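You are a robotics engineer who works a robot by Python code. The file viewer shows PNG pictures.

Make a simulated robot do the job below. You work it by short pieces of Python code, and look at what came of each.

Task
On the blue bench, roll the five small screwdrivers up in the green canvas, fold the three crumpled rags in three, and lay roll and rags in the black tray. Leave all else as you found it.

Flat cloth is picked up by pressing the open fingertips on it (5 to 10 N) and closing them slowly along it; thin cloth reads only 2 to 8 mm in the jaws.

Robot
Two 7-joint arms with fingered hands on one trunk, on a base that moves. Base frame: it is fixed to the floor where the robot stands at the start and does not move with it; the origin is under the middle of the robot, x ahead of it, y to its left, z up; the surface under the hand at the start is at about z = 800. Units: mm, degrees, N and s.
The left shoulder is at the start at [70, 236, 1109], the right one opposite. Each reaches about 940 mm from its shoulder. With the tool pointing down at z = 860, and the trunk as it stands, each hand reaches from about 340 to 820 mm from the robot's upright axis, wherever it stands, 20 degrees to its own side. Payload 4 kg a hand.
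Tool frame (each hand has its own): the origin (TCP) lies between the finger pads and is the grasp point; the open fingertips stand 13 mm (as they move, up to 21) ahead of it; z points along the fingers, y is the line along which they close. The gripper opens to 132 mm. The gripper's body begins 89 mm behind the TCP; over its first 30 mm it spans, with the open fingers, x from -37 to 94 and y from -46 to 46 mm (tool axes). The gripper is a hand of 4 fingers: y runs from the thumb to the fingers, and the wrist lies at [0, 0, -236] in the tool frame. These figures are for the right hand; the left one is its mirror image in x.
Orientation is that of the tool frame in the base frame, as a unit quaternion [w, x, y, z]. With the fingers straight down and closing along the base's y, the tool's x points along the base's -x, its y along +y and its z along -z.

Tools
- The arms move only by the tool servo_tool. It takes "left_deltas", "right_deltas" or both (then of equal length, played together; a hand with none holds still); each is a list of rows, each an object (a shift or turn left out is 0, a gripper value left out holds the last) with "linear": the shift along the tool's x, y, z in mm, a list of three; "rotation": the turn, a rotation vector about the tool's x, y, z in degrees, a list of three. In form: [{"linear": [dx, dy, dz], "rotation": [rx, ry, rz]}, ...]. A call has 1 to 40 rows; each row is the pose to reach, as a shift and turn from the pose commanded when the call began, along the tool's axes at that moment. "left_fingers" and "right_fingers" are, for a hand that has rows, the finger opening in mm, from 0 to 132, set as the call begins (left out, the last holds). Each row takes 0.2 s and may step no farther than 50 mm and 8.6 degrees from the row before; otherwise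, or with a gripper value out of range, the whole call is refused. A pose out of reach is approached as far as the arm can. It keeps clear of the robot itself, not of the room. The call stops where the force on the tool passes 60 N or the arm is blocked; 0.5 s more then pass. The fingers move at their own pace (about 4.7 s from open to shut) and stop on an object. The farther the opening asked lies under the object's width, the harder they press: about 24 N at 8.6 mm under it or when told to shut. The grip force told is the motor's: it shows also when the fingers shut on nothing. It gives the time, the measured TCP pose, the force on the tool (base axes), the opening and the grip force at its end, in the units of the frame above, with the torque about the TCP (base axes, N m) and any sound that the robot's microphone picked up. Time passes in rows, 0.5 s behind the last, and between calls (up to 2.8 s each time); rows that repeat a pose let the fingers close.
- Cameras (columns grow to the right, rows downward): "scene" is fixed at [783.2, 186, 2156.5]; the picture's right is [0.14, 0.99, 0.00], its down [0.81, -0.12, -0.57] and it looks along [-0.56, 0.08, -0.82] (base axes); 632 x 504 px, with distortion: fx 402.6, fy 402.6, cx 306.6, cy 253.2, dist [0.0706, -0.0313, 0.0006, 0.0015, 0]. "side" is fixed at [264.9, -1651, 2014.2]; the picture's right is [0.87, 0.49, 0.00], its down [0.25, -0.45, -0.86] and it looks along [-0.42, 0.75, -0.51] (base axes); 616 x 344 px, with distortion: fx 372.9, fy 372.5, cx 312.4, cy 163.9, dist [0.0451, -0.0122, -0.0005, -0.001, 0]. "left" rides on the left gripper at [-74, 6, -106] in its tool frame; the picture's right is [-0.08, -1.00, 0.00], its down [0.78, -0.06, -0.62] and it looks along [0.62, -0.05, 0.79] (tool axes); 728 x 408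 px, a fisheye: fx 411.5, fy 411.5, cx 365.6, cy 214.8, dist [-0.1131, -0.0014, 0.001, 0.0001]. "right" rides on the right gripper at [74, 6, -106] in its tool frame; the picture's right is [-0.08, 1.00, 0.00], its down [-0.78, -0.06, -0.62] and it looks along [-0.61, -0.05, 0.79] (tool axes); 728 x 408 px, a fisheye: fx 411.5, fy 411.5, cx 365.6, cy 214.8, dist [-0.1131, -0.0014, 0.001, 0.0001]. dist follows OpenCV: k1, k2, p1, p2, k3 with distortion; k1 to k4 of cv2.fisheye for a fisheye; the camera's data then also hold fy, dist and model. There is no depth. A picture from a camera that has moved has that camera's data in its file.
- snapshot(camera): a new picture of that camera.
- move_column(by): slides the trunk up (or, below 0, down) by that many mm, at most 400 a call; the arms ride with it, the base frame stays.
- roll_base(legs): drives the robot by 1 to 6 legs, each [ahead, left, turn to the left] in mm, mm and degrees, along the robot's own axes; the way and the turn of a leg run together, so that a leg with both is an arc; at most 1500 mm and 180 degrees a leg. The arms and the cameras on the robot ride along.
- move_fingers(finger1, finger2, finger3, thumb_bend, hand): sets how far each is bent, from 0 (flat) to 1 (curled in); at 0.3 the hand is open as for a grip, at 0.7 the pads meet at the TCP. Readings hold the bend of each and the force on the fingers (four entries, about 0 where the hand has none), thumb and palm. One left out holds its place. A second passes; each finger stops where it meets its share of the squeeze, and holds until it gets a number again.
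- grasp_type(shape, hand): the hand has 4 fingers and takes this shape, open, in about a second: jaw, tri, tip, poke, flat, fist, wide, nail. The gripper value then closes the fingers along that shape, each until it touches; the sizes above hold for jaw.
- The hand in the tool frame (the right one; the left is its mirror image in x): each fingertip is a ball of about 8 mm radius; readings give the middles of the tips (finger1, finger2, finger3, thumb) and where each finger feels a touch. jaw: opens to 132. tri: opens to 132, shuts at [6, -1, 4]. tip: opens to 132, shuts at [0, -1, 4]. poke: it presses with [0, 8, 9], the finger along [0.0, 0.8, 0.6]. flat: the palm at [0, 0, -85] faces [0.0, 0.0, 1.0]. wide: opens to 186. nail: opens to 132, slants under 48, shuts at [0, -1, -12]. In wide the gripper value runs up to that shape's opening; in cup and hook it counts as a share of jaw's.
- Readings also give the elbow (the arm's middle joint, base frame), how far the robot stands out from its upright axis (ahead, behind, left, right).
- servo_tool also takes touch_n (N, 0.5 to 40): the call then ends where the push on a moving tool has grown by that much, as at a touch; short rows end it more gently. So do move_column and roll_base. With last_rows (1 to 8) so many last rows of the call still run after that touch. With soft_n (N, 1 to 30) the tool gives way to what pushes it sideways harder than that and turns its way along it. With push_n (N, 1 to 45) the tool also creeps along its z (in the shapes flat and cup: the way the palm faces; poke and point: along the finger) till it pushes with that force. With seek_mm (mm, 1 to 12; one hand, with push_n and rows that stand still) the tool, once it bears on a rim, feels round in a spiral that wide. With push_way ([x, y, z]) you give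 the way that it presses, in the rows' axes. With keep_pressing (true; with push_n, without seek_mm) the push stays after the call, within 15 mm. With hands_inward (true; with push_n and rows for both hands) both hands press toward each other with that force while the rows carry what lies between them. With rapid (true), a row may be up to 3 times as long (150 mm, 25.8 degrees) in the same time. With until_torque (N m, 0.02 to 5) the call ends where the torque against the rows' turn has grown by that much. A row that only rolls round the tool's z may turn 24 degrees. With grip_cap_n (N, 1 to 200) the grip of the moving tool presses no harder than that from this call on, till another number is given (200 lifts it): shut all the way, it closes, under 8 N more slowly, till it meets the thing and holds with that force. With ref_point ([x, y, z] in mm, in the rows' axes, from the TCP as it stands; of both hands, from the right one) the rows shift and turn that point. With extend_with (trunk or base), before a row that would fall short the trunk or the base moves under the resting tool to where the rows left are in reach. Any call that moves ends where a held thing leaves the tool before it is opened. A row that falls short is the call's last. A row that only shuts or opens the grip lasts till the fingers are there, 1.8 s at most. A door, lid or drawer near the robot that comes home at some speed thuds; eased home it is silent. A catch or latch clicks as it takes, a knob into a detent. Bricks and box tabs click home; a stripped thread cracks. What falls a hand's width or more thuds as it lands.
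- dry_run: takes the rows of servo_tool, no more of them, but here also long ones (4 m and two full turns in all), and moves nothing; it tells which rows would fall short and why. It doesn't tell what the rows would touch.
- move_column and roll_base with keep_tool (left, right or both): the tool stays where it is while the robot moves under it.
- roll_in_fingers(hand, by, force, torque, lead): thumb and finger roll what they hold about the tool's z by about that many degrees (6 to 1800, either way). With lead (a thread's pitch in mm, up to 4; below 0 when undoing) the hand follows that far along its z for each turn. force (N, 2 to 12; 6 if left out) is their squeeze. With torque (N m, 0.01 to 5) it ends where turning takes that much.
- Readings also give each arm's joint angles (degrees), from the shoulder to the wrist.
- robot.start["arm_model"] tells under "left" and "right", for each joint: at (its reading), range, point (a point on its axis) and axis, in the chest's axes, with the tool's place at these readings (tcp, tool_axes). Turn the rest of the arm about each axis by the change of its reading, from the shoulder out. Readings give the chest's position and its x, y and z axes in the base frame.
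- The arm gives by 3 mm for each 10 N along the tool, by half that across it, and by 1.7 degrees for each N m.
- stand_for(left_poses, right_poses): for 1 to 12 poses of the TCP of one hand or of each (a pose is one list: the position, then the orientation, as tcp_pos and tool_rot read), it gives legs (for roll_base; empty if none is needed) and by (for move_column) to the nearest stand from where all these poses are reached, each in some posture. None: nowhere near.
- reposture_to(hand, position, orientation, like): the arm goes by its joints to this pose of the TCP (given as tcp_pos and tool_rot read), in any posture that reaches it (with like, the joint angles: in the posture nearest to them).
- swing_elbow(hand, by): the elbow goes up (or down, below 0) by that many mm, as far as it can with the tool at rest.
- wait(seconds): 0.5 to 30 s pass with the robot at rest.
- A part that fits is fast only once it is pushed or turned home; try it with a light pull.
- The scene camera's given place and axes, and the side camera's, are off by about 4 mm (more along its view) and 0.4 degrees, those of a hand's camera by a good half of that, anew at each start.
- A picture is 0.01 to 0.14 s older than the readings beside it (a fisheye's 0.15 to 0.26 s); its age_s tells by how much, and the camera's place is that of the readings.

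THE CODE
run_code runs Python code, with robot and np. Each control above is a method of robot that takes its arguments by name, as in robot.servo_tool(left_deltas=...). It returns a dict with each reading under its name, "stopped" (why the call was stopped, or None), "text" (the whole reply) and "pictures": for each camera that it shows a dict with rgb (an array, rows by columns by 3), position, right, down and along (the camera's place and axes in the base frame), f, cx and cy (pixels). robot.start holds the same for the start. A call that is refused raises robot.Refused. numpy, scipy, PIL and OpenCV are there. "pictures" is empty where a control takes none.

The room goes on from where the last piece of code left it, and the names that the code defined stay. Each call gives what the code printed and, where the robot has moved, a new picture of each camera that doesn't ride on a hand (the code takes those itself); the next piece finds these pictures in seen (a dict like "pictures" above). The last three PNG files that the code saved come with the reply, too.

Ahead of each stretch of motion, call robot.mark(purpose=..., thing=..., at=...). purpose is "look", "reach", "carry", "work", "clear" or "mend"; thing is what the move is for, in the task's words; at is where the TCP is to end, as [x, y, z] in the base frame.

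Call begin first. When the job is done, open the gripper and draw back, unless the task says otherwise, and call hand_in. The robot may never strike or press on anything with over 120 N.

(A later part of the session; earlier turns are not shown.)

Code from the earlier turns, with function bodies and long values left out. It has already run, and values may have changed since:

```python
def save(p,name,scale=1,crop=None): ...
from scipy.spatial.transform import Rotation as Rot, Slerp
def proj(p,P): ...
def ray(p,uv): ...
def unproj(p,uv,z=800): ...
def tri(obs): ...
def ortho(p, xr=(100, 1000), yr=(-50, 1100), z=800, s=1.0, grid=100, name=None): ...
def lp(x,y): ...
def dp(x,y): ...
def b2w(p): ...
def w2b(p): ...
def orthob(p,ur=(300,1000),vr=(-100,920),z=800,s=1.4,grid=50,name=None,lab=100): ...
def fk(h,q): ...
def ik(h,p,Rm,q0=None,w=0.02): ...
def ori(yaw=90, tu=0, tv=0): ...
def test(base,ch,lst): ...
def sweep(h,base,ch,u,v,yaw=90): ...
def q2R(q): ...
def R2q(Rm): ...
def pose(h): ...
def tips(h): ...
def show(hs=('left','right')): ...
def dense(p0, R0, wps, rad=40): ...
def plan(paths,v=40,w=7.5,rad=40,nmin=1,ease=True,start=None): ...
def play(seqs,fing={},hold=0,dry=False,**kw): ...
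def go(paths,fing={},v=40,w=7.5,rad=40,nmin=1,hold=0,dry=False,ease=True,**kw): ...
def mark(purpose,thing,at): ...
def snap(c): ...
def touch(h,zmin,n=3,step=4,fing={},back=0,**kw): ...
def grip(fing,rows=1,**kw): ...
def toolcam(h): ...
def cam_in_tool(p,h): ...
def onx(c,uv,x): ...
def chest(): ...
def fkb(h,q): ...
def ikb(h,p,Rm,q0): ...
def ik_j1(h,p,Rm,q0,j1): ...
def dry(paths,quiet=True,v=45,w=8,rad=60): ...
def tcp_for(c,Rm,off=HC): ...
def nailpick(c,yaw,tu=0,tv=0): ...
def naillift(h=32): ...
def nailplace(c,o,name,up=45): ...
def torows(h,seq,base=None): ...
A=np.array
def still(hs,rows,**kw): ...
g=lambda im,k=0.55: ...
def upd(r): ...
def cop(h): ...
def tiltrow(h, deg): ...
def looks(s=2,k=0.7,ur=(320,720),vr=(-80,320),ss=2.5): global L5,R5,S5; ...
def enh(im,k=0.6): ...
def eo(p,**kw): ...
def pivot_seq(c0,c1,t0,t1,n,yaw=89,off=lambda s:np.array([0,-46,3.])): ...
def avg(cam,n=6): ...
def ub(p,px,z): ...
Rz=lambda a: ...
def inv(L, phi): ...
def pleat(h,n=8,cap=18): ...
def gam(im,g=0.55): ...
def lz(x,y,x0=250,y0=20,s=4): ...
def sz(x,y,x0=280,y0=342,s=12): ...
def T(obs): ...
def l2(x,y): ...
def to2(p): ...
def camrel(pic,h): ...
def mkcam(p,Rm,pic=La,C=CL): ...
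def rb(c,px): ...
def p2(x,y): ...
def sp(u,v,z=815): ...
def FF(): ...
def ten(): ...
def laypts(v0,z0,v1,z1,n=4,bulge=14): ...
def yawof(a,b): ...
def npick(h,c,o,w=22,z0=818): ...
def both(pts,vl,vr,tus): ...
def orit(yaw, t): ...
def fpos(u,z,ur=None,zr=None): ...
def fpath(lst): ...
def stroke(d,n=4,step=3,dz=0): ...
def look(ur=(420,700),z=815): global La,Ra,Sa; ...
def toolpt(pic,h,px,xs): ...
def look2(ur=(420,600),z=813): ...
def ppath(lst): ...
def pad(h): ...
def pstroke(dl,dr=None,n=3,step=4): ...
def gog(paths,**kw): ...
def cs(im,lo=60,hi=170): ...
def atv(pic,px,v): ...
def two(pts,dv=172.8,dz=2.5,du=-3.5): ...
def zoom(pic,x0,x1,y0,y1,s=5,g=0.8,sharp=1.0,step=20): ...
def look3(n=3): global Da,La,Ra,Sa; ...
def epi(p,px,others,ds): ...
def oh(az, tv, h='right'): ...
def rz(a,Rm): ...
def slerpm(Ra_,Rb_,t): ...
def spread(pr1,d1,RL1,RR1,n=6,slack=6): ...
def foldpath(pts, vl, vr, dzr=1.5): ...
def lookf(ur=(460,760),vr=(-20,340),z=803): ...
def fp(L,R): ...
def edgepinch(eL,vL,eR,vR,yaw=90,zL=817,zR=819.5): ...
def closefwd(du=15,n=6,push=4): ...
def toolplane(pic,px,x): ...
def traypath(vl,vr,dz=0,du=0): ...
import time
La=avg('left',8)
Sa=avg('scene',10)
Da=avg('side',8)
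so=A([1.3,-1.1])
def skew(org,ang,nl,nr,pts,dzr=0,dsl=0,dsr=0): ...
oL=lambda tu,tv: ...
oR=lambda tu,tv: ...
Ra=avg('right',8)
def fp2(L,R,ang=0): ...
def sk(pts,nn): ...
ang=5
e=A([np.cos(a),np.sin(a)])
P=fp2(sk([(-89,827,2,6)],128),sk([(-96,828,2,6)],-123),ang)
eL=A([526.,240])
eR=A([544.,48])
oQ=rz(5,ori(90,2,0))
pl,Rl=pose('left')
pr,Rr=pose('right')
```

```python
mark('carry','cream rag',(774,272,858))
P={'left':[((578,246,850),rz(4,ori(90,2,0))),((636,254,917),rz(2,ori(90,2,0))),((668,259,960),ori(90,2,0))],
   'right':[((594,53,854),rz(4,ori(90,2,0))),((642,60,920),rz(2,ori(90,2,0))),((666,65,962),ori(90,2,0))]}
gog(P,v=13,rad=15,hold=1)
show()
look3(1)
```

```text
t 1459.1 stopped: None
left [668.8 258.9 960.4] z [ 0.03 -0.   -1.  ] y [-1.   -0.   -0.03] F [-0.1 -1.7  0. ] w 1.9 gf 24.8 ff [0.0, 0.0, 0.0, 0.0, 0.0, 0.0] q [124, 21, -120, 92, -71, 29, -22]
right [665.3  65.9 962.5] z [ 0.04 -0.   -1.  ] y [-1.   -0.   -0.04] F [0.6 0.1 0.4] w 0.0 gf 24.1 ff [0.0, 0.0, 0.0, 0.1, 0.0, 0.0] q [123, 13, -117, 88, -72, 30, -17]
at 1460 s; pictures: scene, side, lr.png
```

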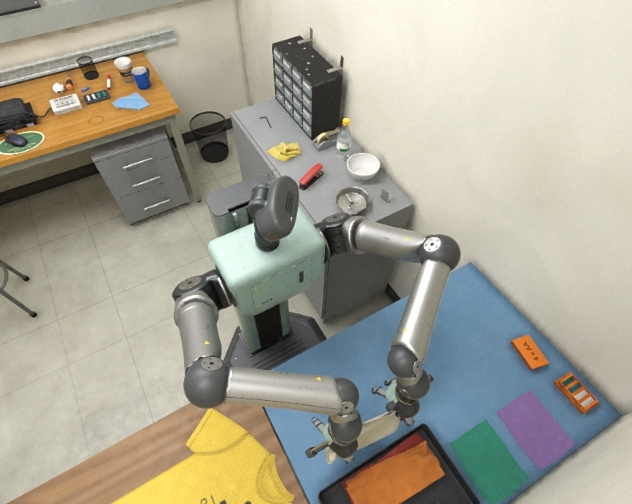

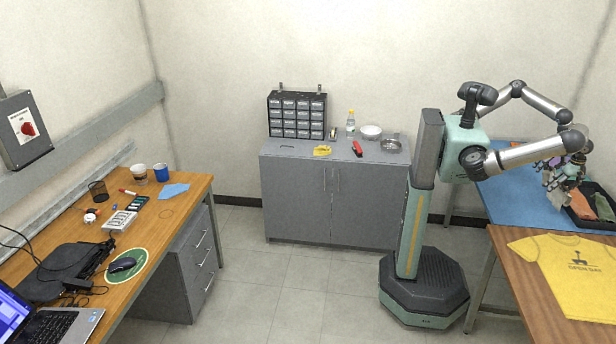

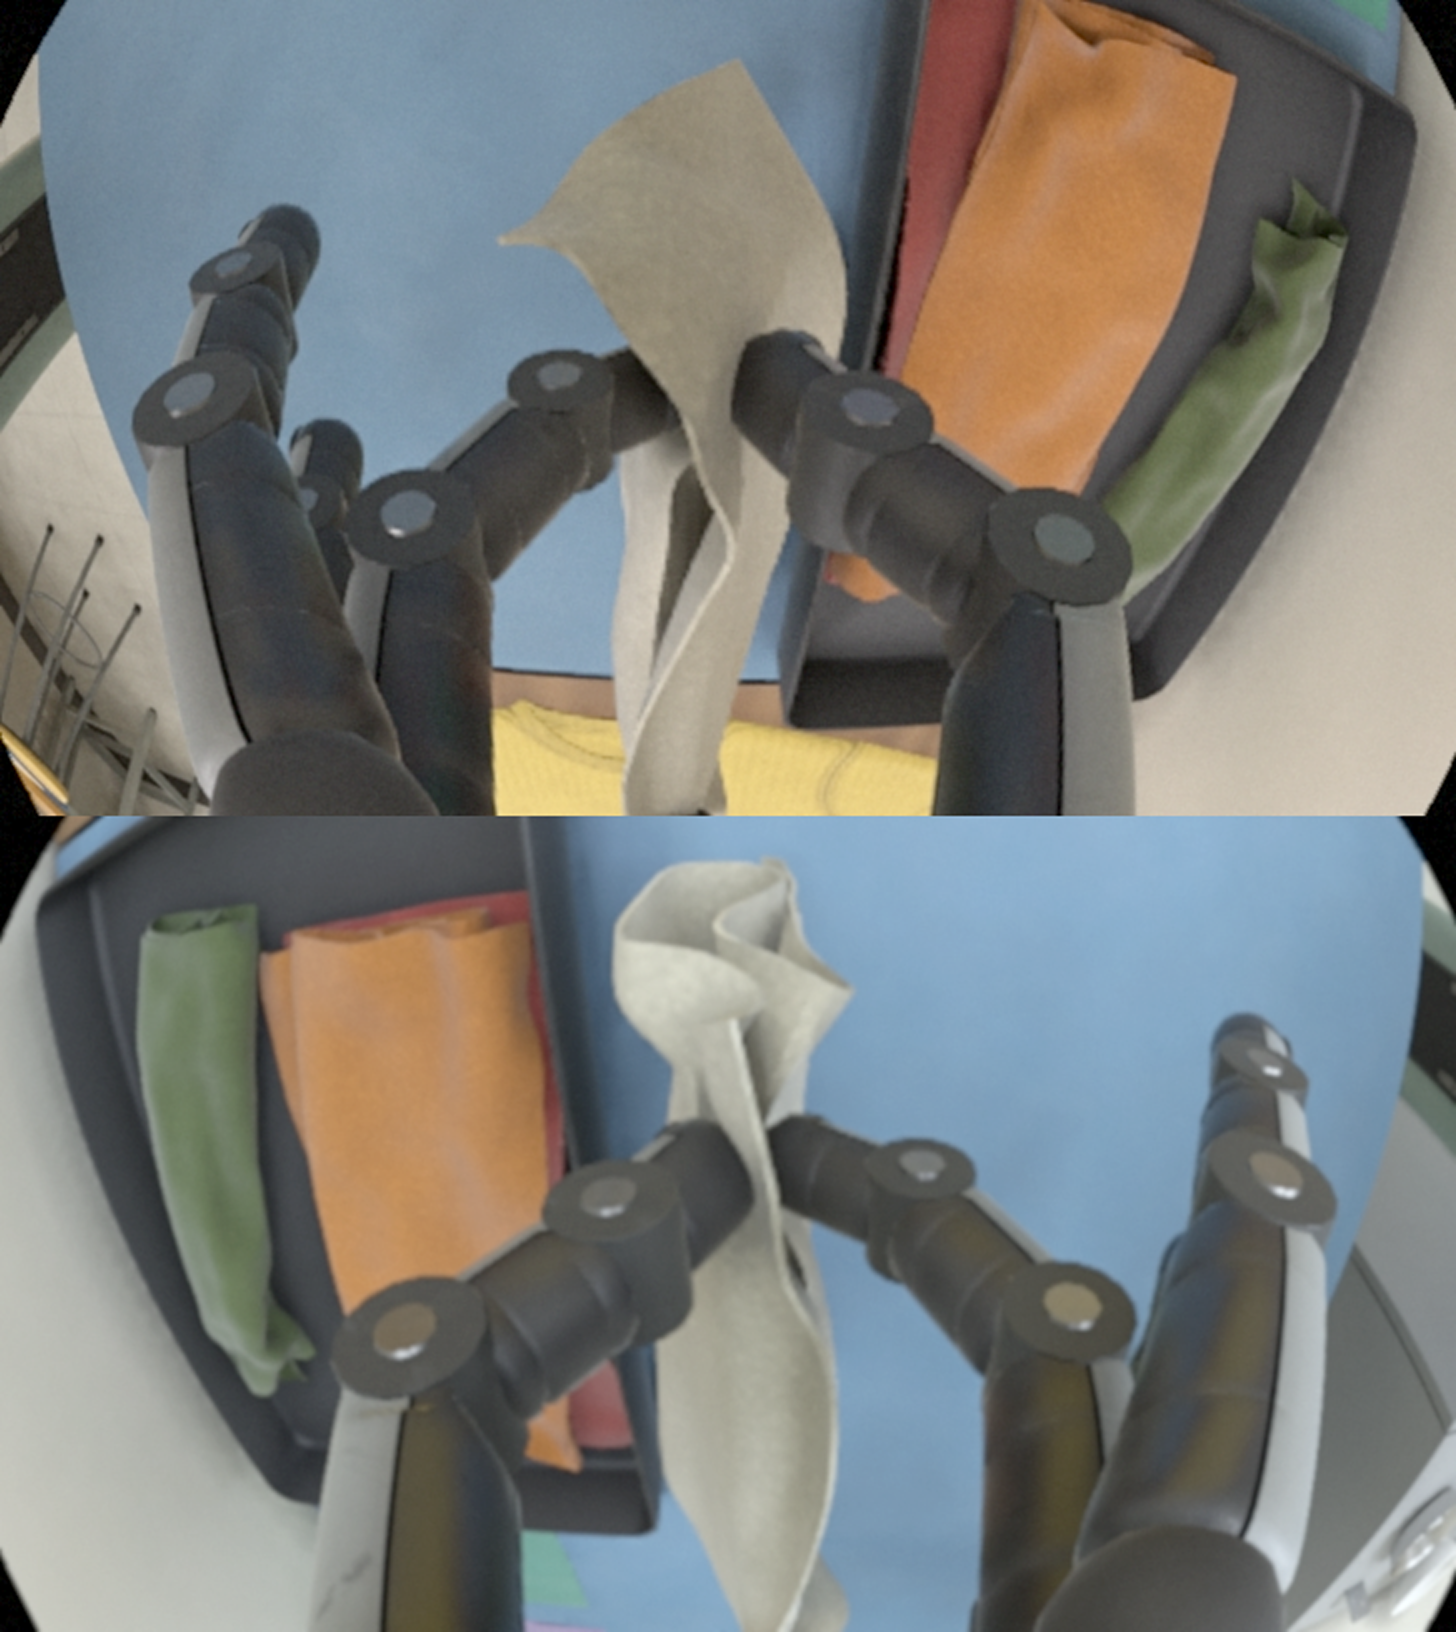

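```python
L=[(740,265,977,4,0),(840,272,968,14,0),(860,273,946,15,0),(846,273,922,11,0),(817,273,897,5,0),(793,273,877,0,0),(775,273,858,0,0)]
R=[(738,71,979,4,0),(836,78,970,14,0),(854,79,949,15,0),(841,79,925,11,0),(812,79,899,5,0),(788,79,879,0,0),(770,79,860,0,0)]
gog(fp(L,R),v=14,rad=14,hold=1)
show()
look3(1)
```

```text
t 1466.0 stopped: None
left [775.9 273.1 858.4] z [-0.  0. -1.] y [-1.  0.  0.] F [ 0.5 -1.3 -0.1] w 1.9 gf 24.1 ff [0.1, 0.1, 0.0, 0.0, 0.0, 0.1] q [106, 8, -126, 55, -71, 32, -43]
right [770.3  79.  859.4] z [-0. -0. -1.] y [-1.  0.  0.] F [1.  0.  0.7] w 0.0 gf 23.7 ff [0.0, 0.0, 0.0, 0.0, 0.0, 0.1] q [106, -4, -129, 48, -69, 38, -36]
at 1466 s; pictures: scene, side, lr.png
```

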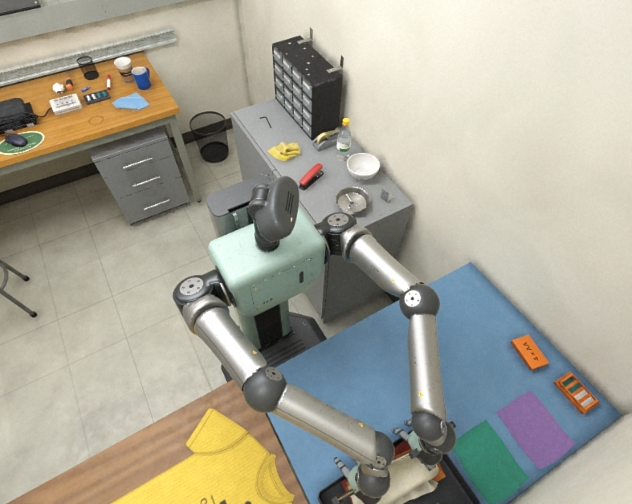

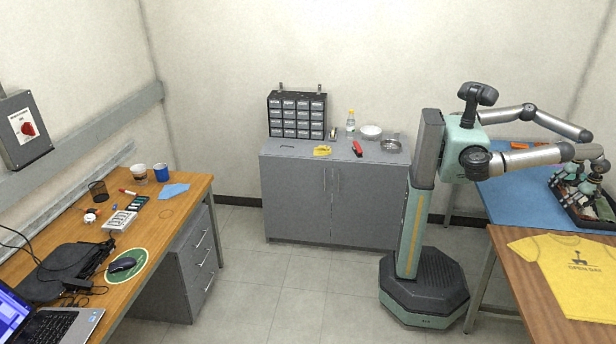

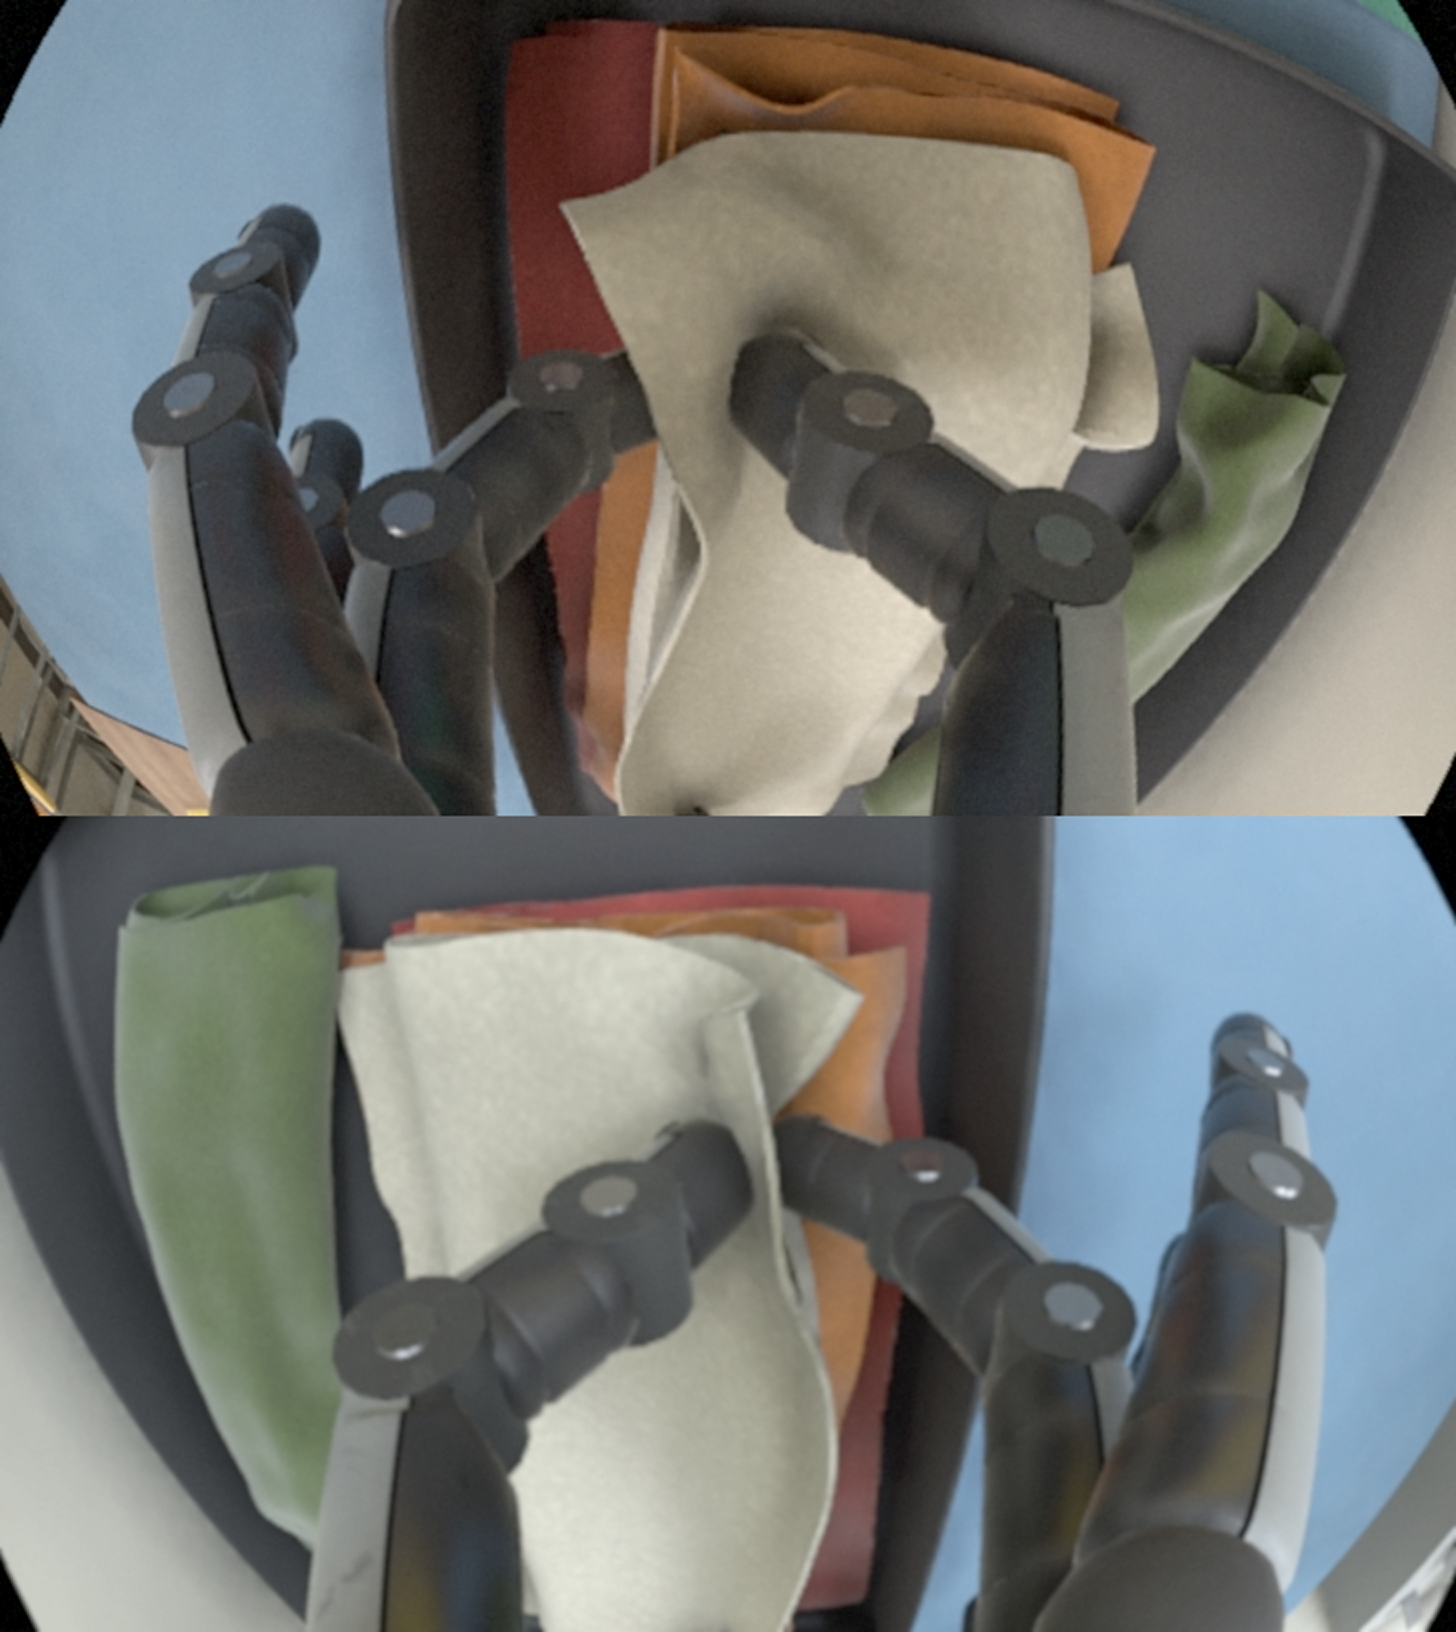

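```python
o=ori(90,0,0)
gog({'left':[((762,276,851),o)],'right':[((764,79,852),o)]},v=6)
mark('clear','cream rag',(640,330,990))
grip({'left':28,'right':28},rows=2)
gog({'left':[((758,276,898),o),((690,345,975),o)],'right':[((760,79,900),o),((680,10,975),o)]},v=30,rad=20,fing={'left':60,'right':60})
show()
look3(2)
save(gam(eo(Sa,ur=(690,990),vr=(-40,380),z=818,s=3,grid=20),0.9),'a.png')
```

```text
t 1471.3 stopped: None
left [688.9 345.9 973.9] z [ 0.   -0.01 -1.  ] y [-1. -0. -0.] F [ 0.3 -0.6  0.2] w 58.9 gf 0.2 ff [0.0, 0.0, 0.1, 0.0, 0.0, 0.0] q [127, 27, -126, 87, -74, 33, -36]
right [679.2   9.5 973.7] z [ 0. -0. -1.] y [-1. -0. -0.] F [ 0.7 -0.3  0.5] w 58.9 gf 0.2 ff [0.0, 0.1, 0.1, 0.1, 0.1, 0.0] q [125, 17, -122, 86, -72, 34, -25]
at 1471 s; pictures: scene, side, lr.png, a.png
```

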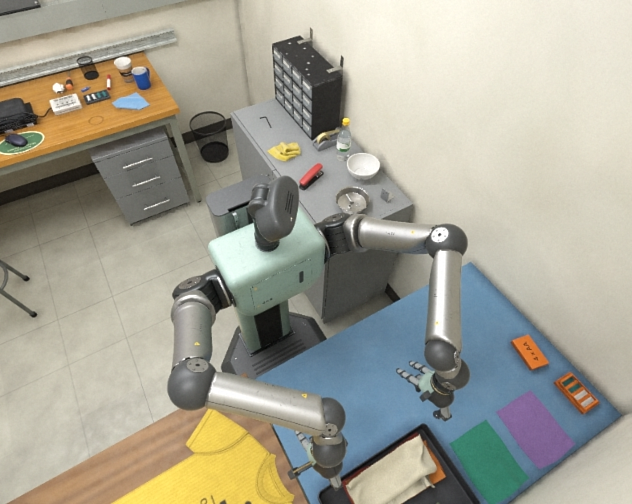

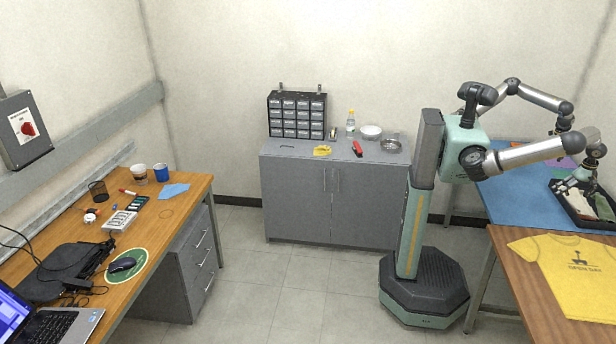

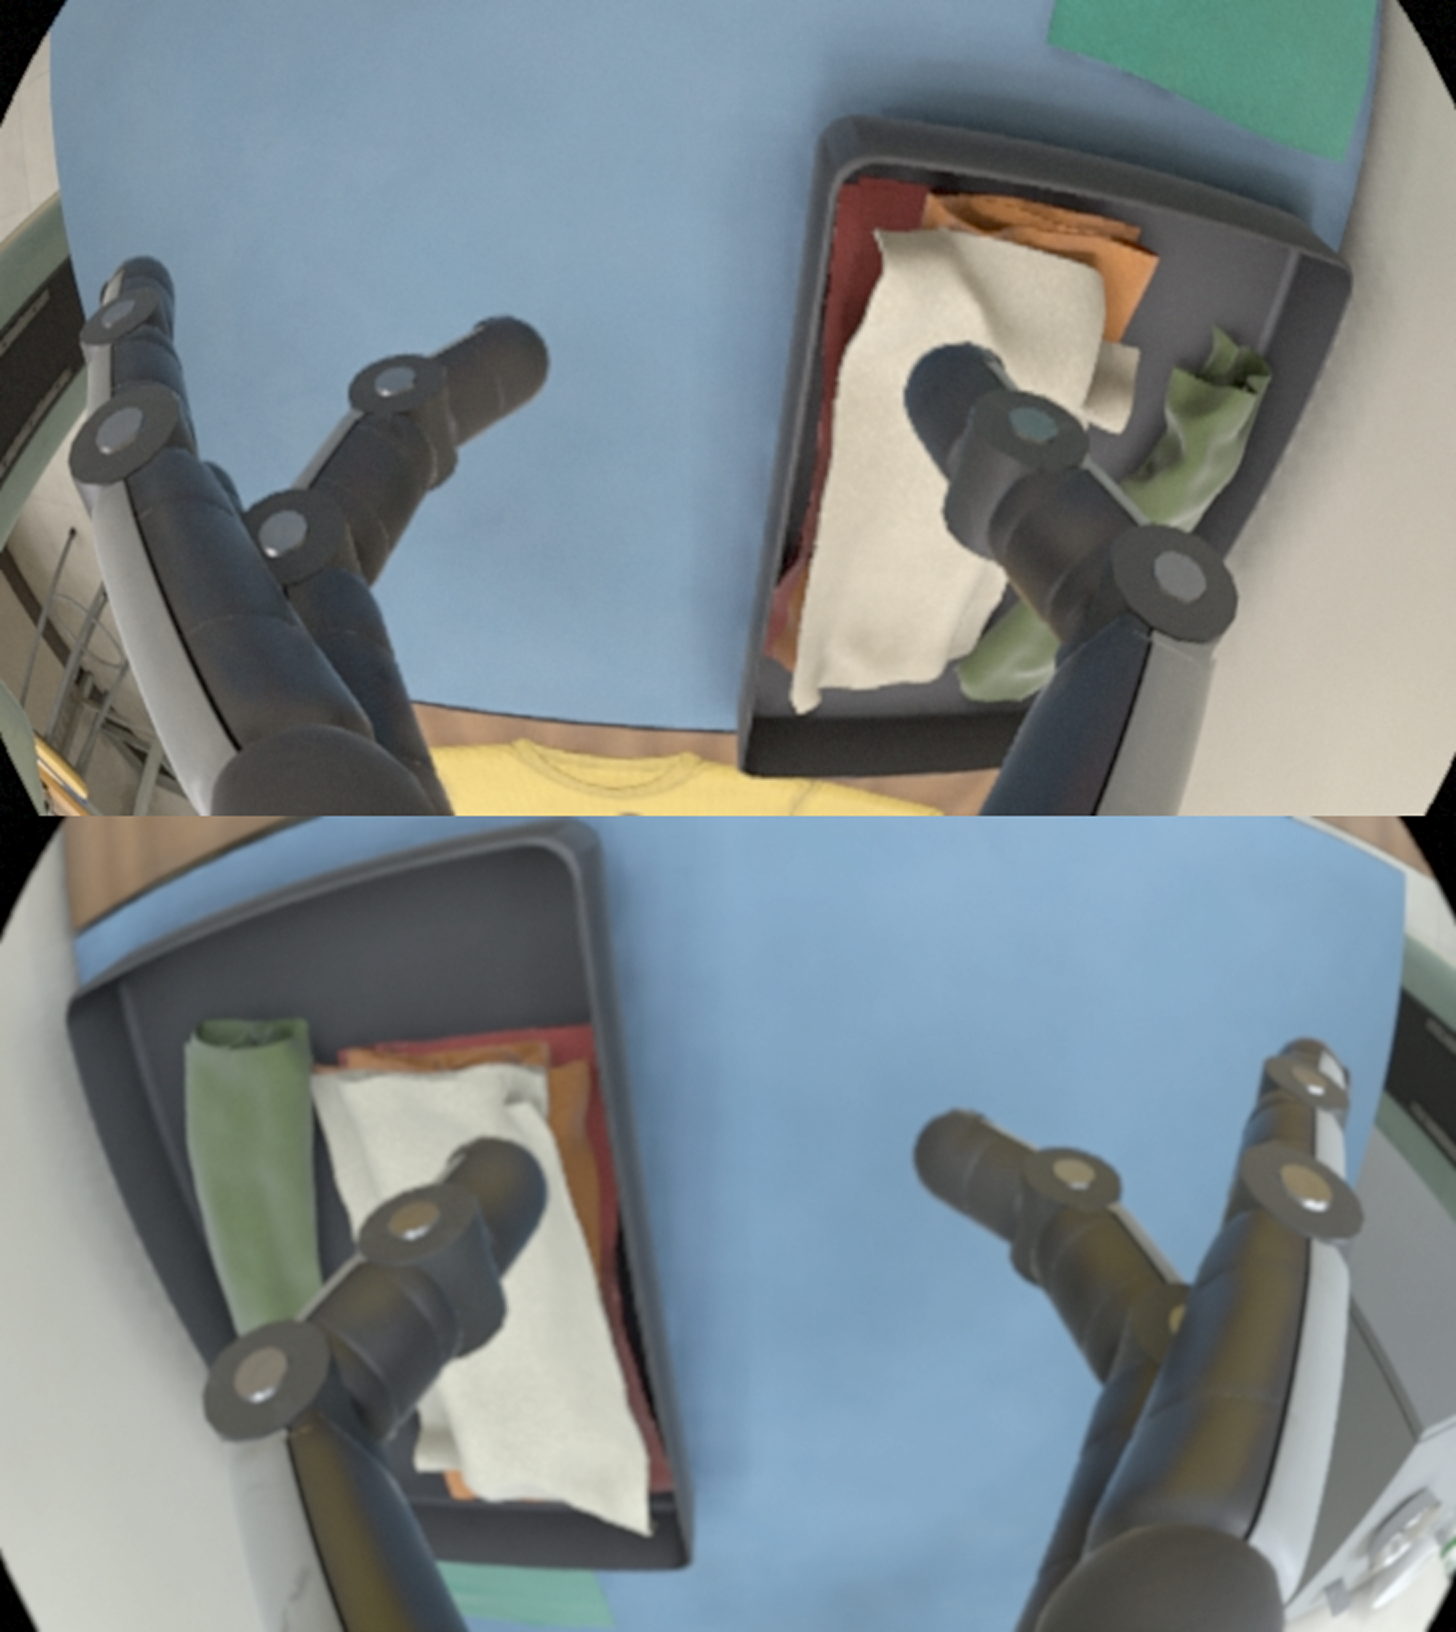

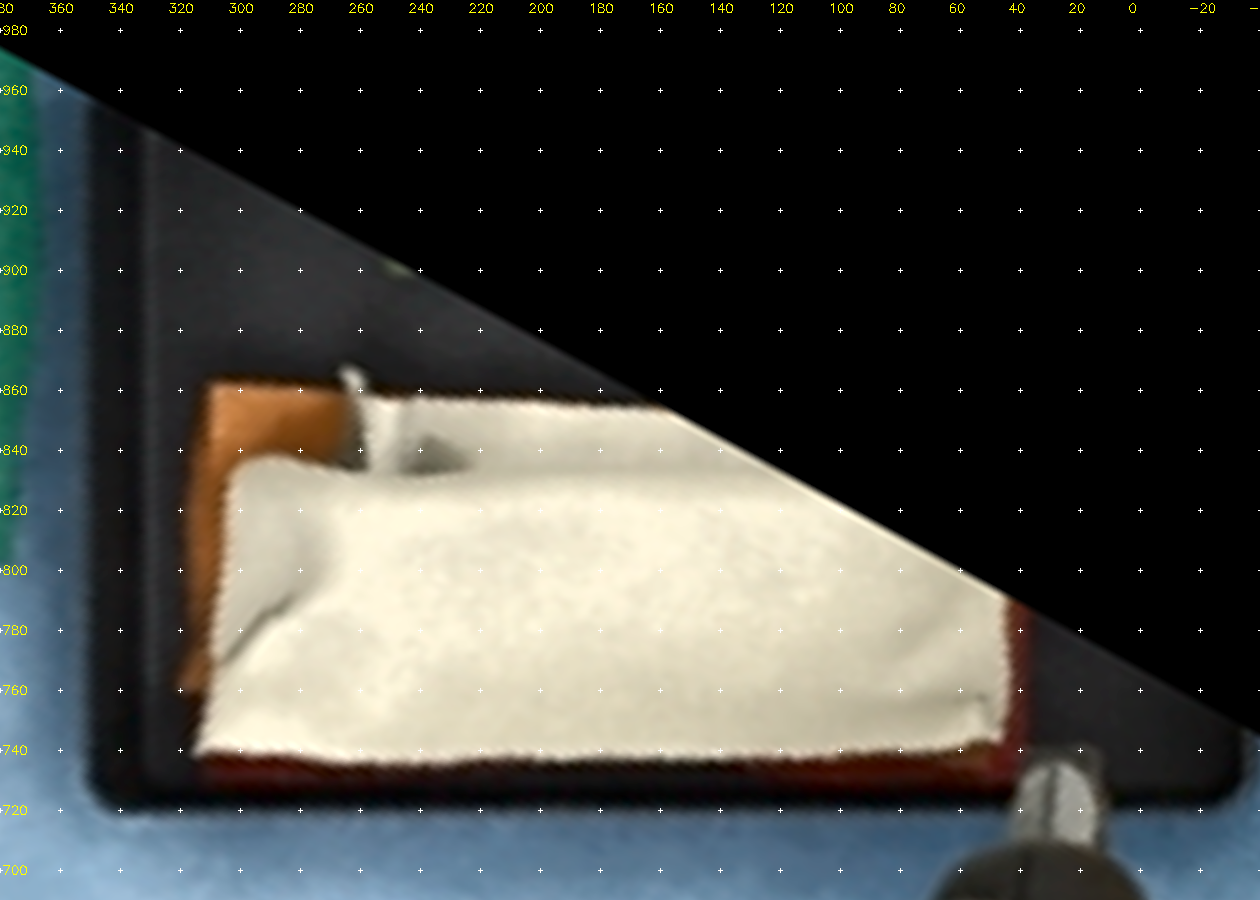

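```python
look3(6)
save(zoom(La,480,620,100,260,s=7,g=0.9,sharp=1.5,step=10),'a.png')
save(np.hstack([zoom(Ra,170,340,260,380,s=6,g=1.0,sharp=1.5,step=10),zoom(Sa,405,450,455,500,s=16,g=1.0,step=5)]),'b.png')
save(zoom(Da,555,616,175,230,s=14,g=0.9,step=5),'c.png')
```

```text
at 1471 s; pictures: a.png, b.png, c.png
```

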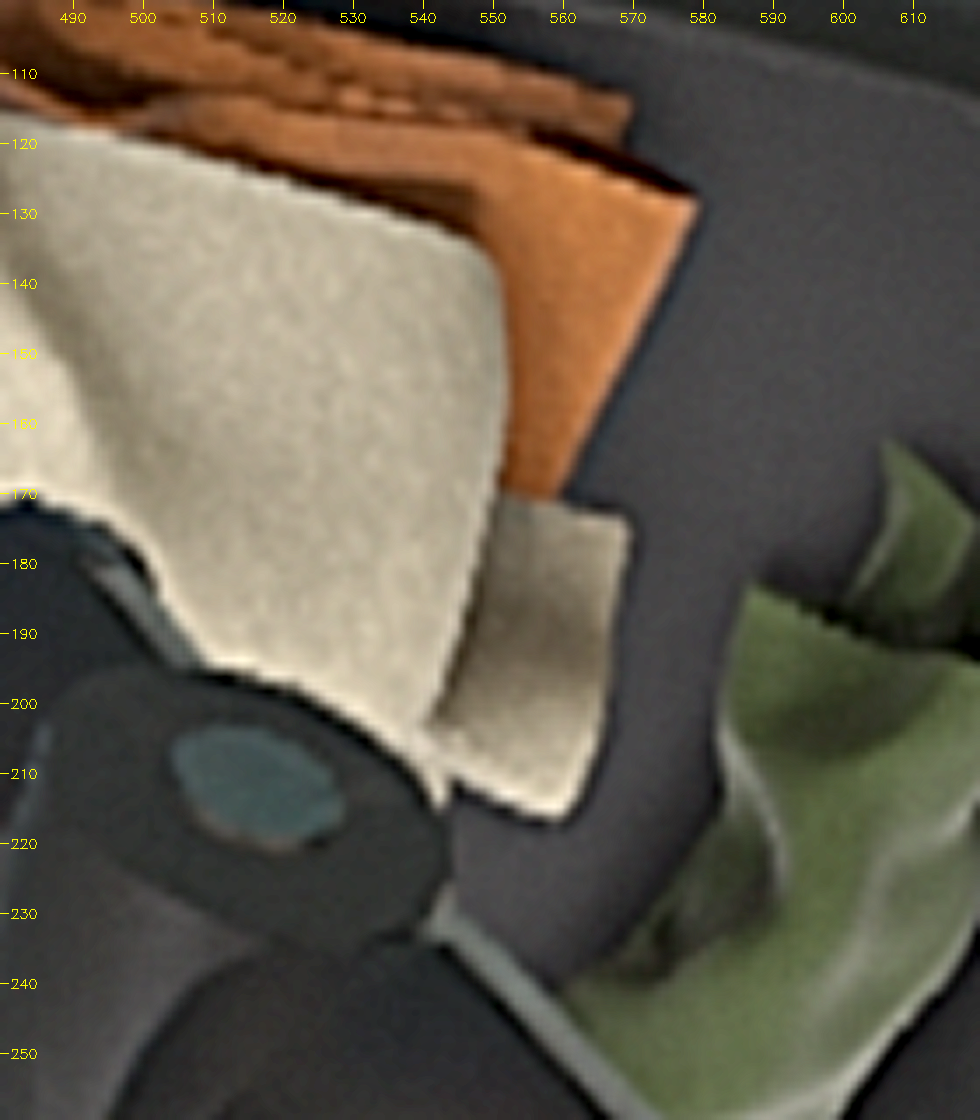

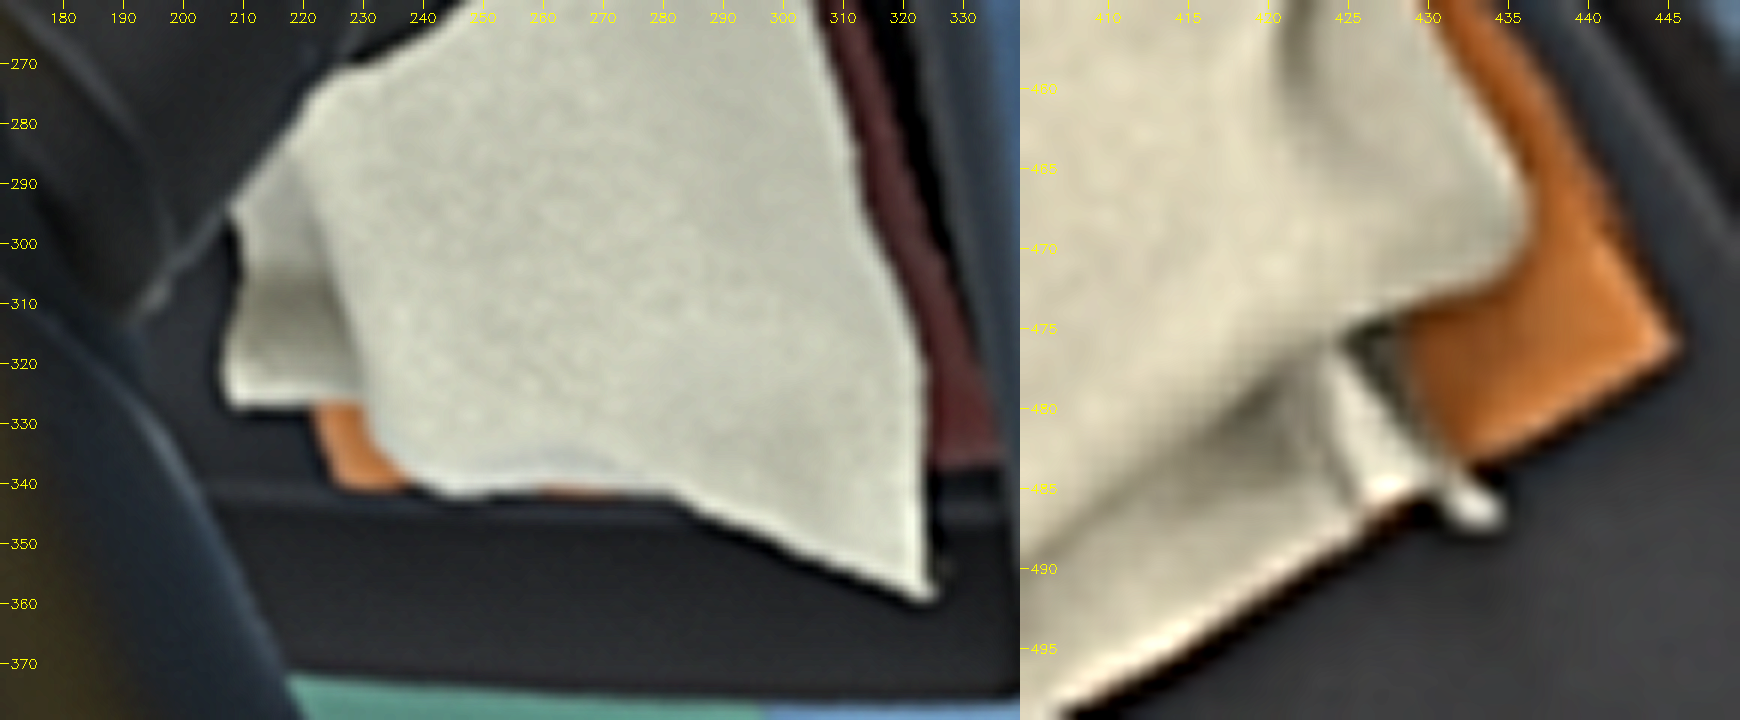

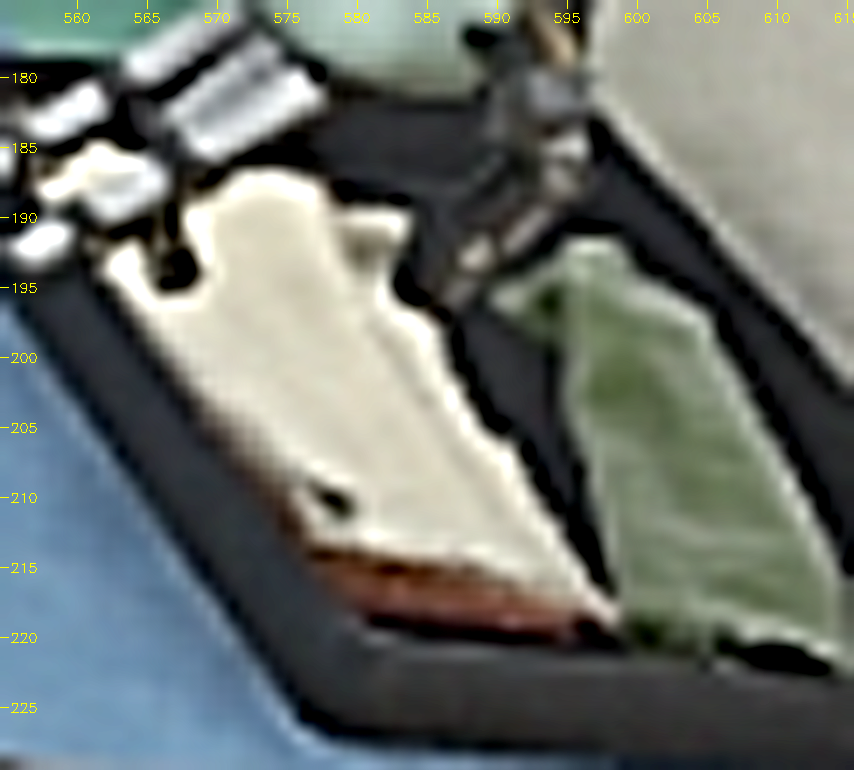

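```python
print('corner',T([(La,(569,173)),(Sa,A((433.8,487))+so)]))
print('top far',T([(La,(559,216)),(Ra,(208,327))]),T([(La,(559,216)),(Sa,A((428.5,485))+so)]))
print('top near',T([(La,(541,204)),(Ra,(230,326))]))
print('foot near',T([(La,(551,170)),(Sa,A((428,475.5))+so)]))
print('orange corner',T([(La,(579,128)),(Sa,A((445.5,476))+so)]))
print('upper corner',T([(La,(549,136)),(Sa,A((436,468))+so)]))
for yaw in (180,165,150):
  for tu in (10,16,22):
    Rm=Rot.from_rotvec([0,-np.radians(tu),0]).as_matrix()@orit(yaw,10)
    th=A([0.7,-58,3.]); f=lambda X:A(X)-Rm@th
    d=dry({'left':[(f((800,290,930)),Rm),(f((850,266,860)),Rm),(f((850,266,826)),Rm),(f((850,306,826)),Rm)]})
    print(yaw,tu,d[1][:110])
```

```text
corner (array([867.7, 269.5, 816.8]), ([array([-1.1,  0.4]), array([0.4, 0.2])],))
top far (array([856.1, 246.9, 850.4]), ([array([3.9, 2.2]), array([ 3.1, -1.5])],)) (array([853.3, 248.8, 849.7]), ([array([ 1.7, -0.5]), array([-0.5, -0.3])],))
top near (array([836. , 253.6, 844.1]), ([array([1.9, 0.9]), array([ 1.5, -0.6])],))
foot near (array([840.2, 273.1, 824.8]), ([array([-4.6,  1.5]), array([1.5, 0.7])],))
orange corner (array([861.5, 314.8, 820. ]), ([array([ 0.3, -0.1]), array([-0.1, -0. ])],))
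upper corner (array([833.4, 303.7, 822.6]), ([array([-0.2,  0.1]), array([0.1, 0. ])],))
180 10 every row is in reach
180 16 every row is in reach
180 22 every row is in reach
165 10 every row is in reach
165 16 every row is in reach
165 22 every row is in reach
150 10 every row is in reach
150 16 every row is in reach
150 22 every row is in reach
at 1471 s; pictures: scene, side
```

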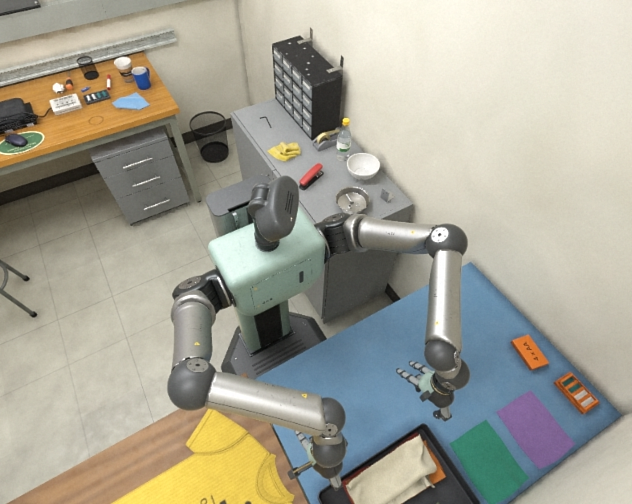

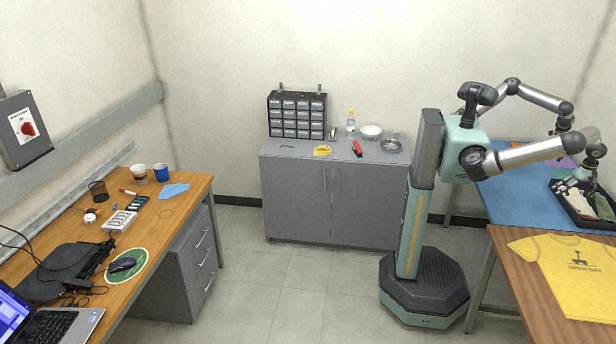

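```python
while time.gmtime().tm_hour==4 and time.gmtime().tm_min<52: time.sleep(2)
```

```text
at 1471 s; pictures: none, as the robot has not moved
```

```python
Rm=Rot.from_rotvec([0,-np.radians(10),0]).as_matrix()@orit(176,10)
th=A([0.7,-58,3.]); f=lambda X:A(X,float)-Rm@th
mark('mend','cream rag',f((852,306,826)))
gog({'left':[(f((815,300,930)),slerpm(pose('left')[1],Rm,0.8)),(f((852,270,872)),Rm)]},fing={'left':100},v=22,rad=25,hold=2)
show(['left']); print(tips('left'))
look3(3)
save(zoom(La,200,600,40,300,s=3,g=0.9),'a.png')
```

```text
t 1475.5 stopped: None
left [845.6 214.1 884.4] z [ 0.16 -0.17 -0.97] y [-0.1  -0.98  0.15] F [ 0.2  0.2 -1. ] w 97.7 gf 0.0 ff [0.1, 0.0, 0.0, 0.0, 0.0, 0.1] q [100, 2, -114, 34, -70, 27, 33]
[[811.17494538 117.74276619 908.32424807]
 [840.52231132 156.29026331 888.76938734]
 [856.64002838 114.09181307 916.28520088]
 [852.26633034 273.01578322 871.34265448]]
at 1475 s; pictures: scene, side, lr.png, a.png
```

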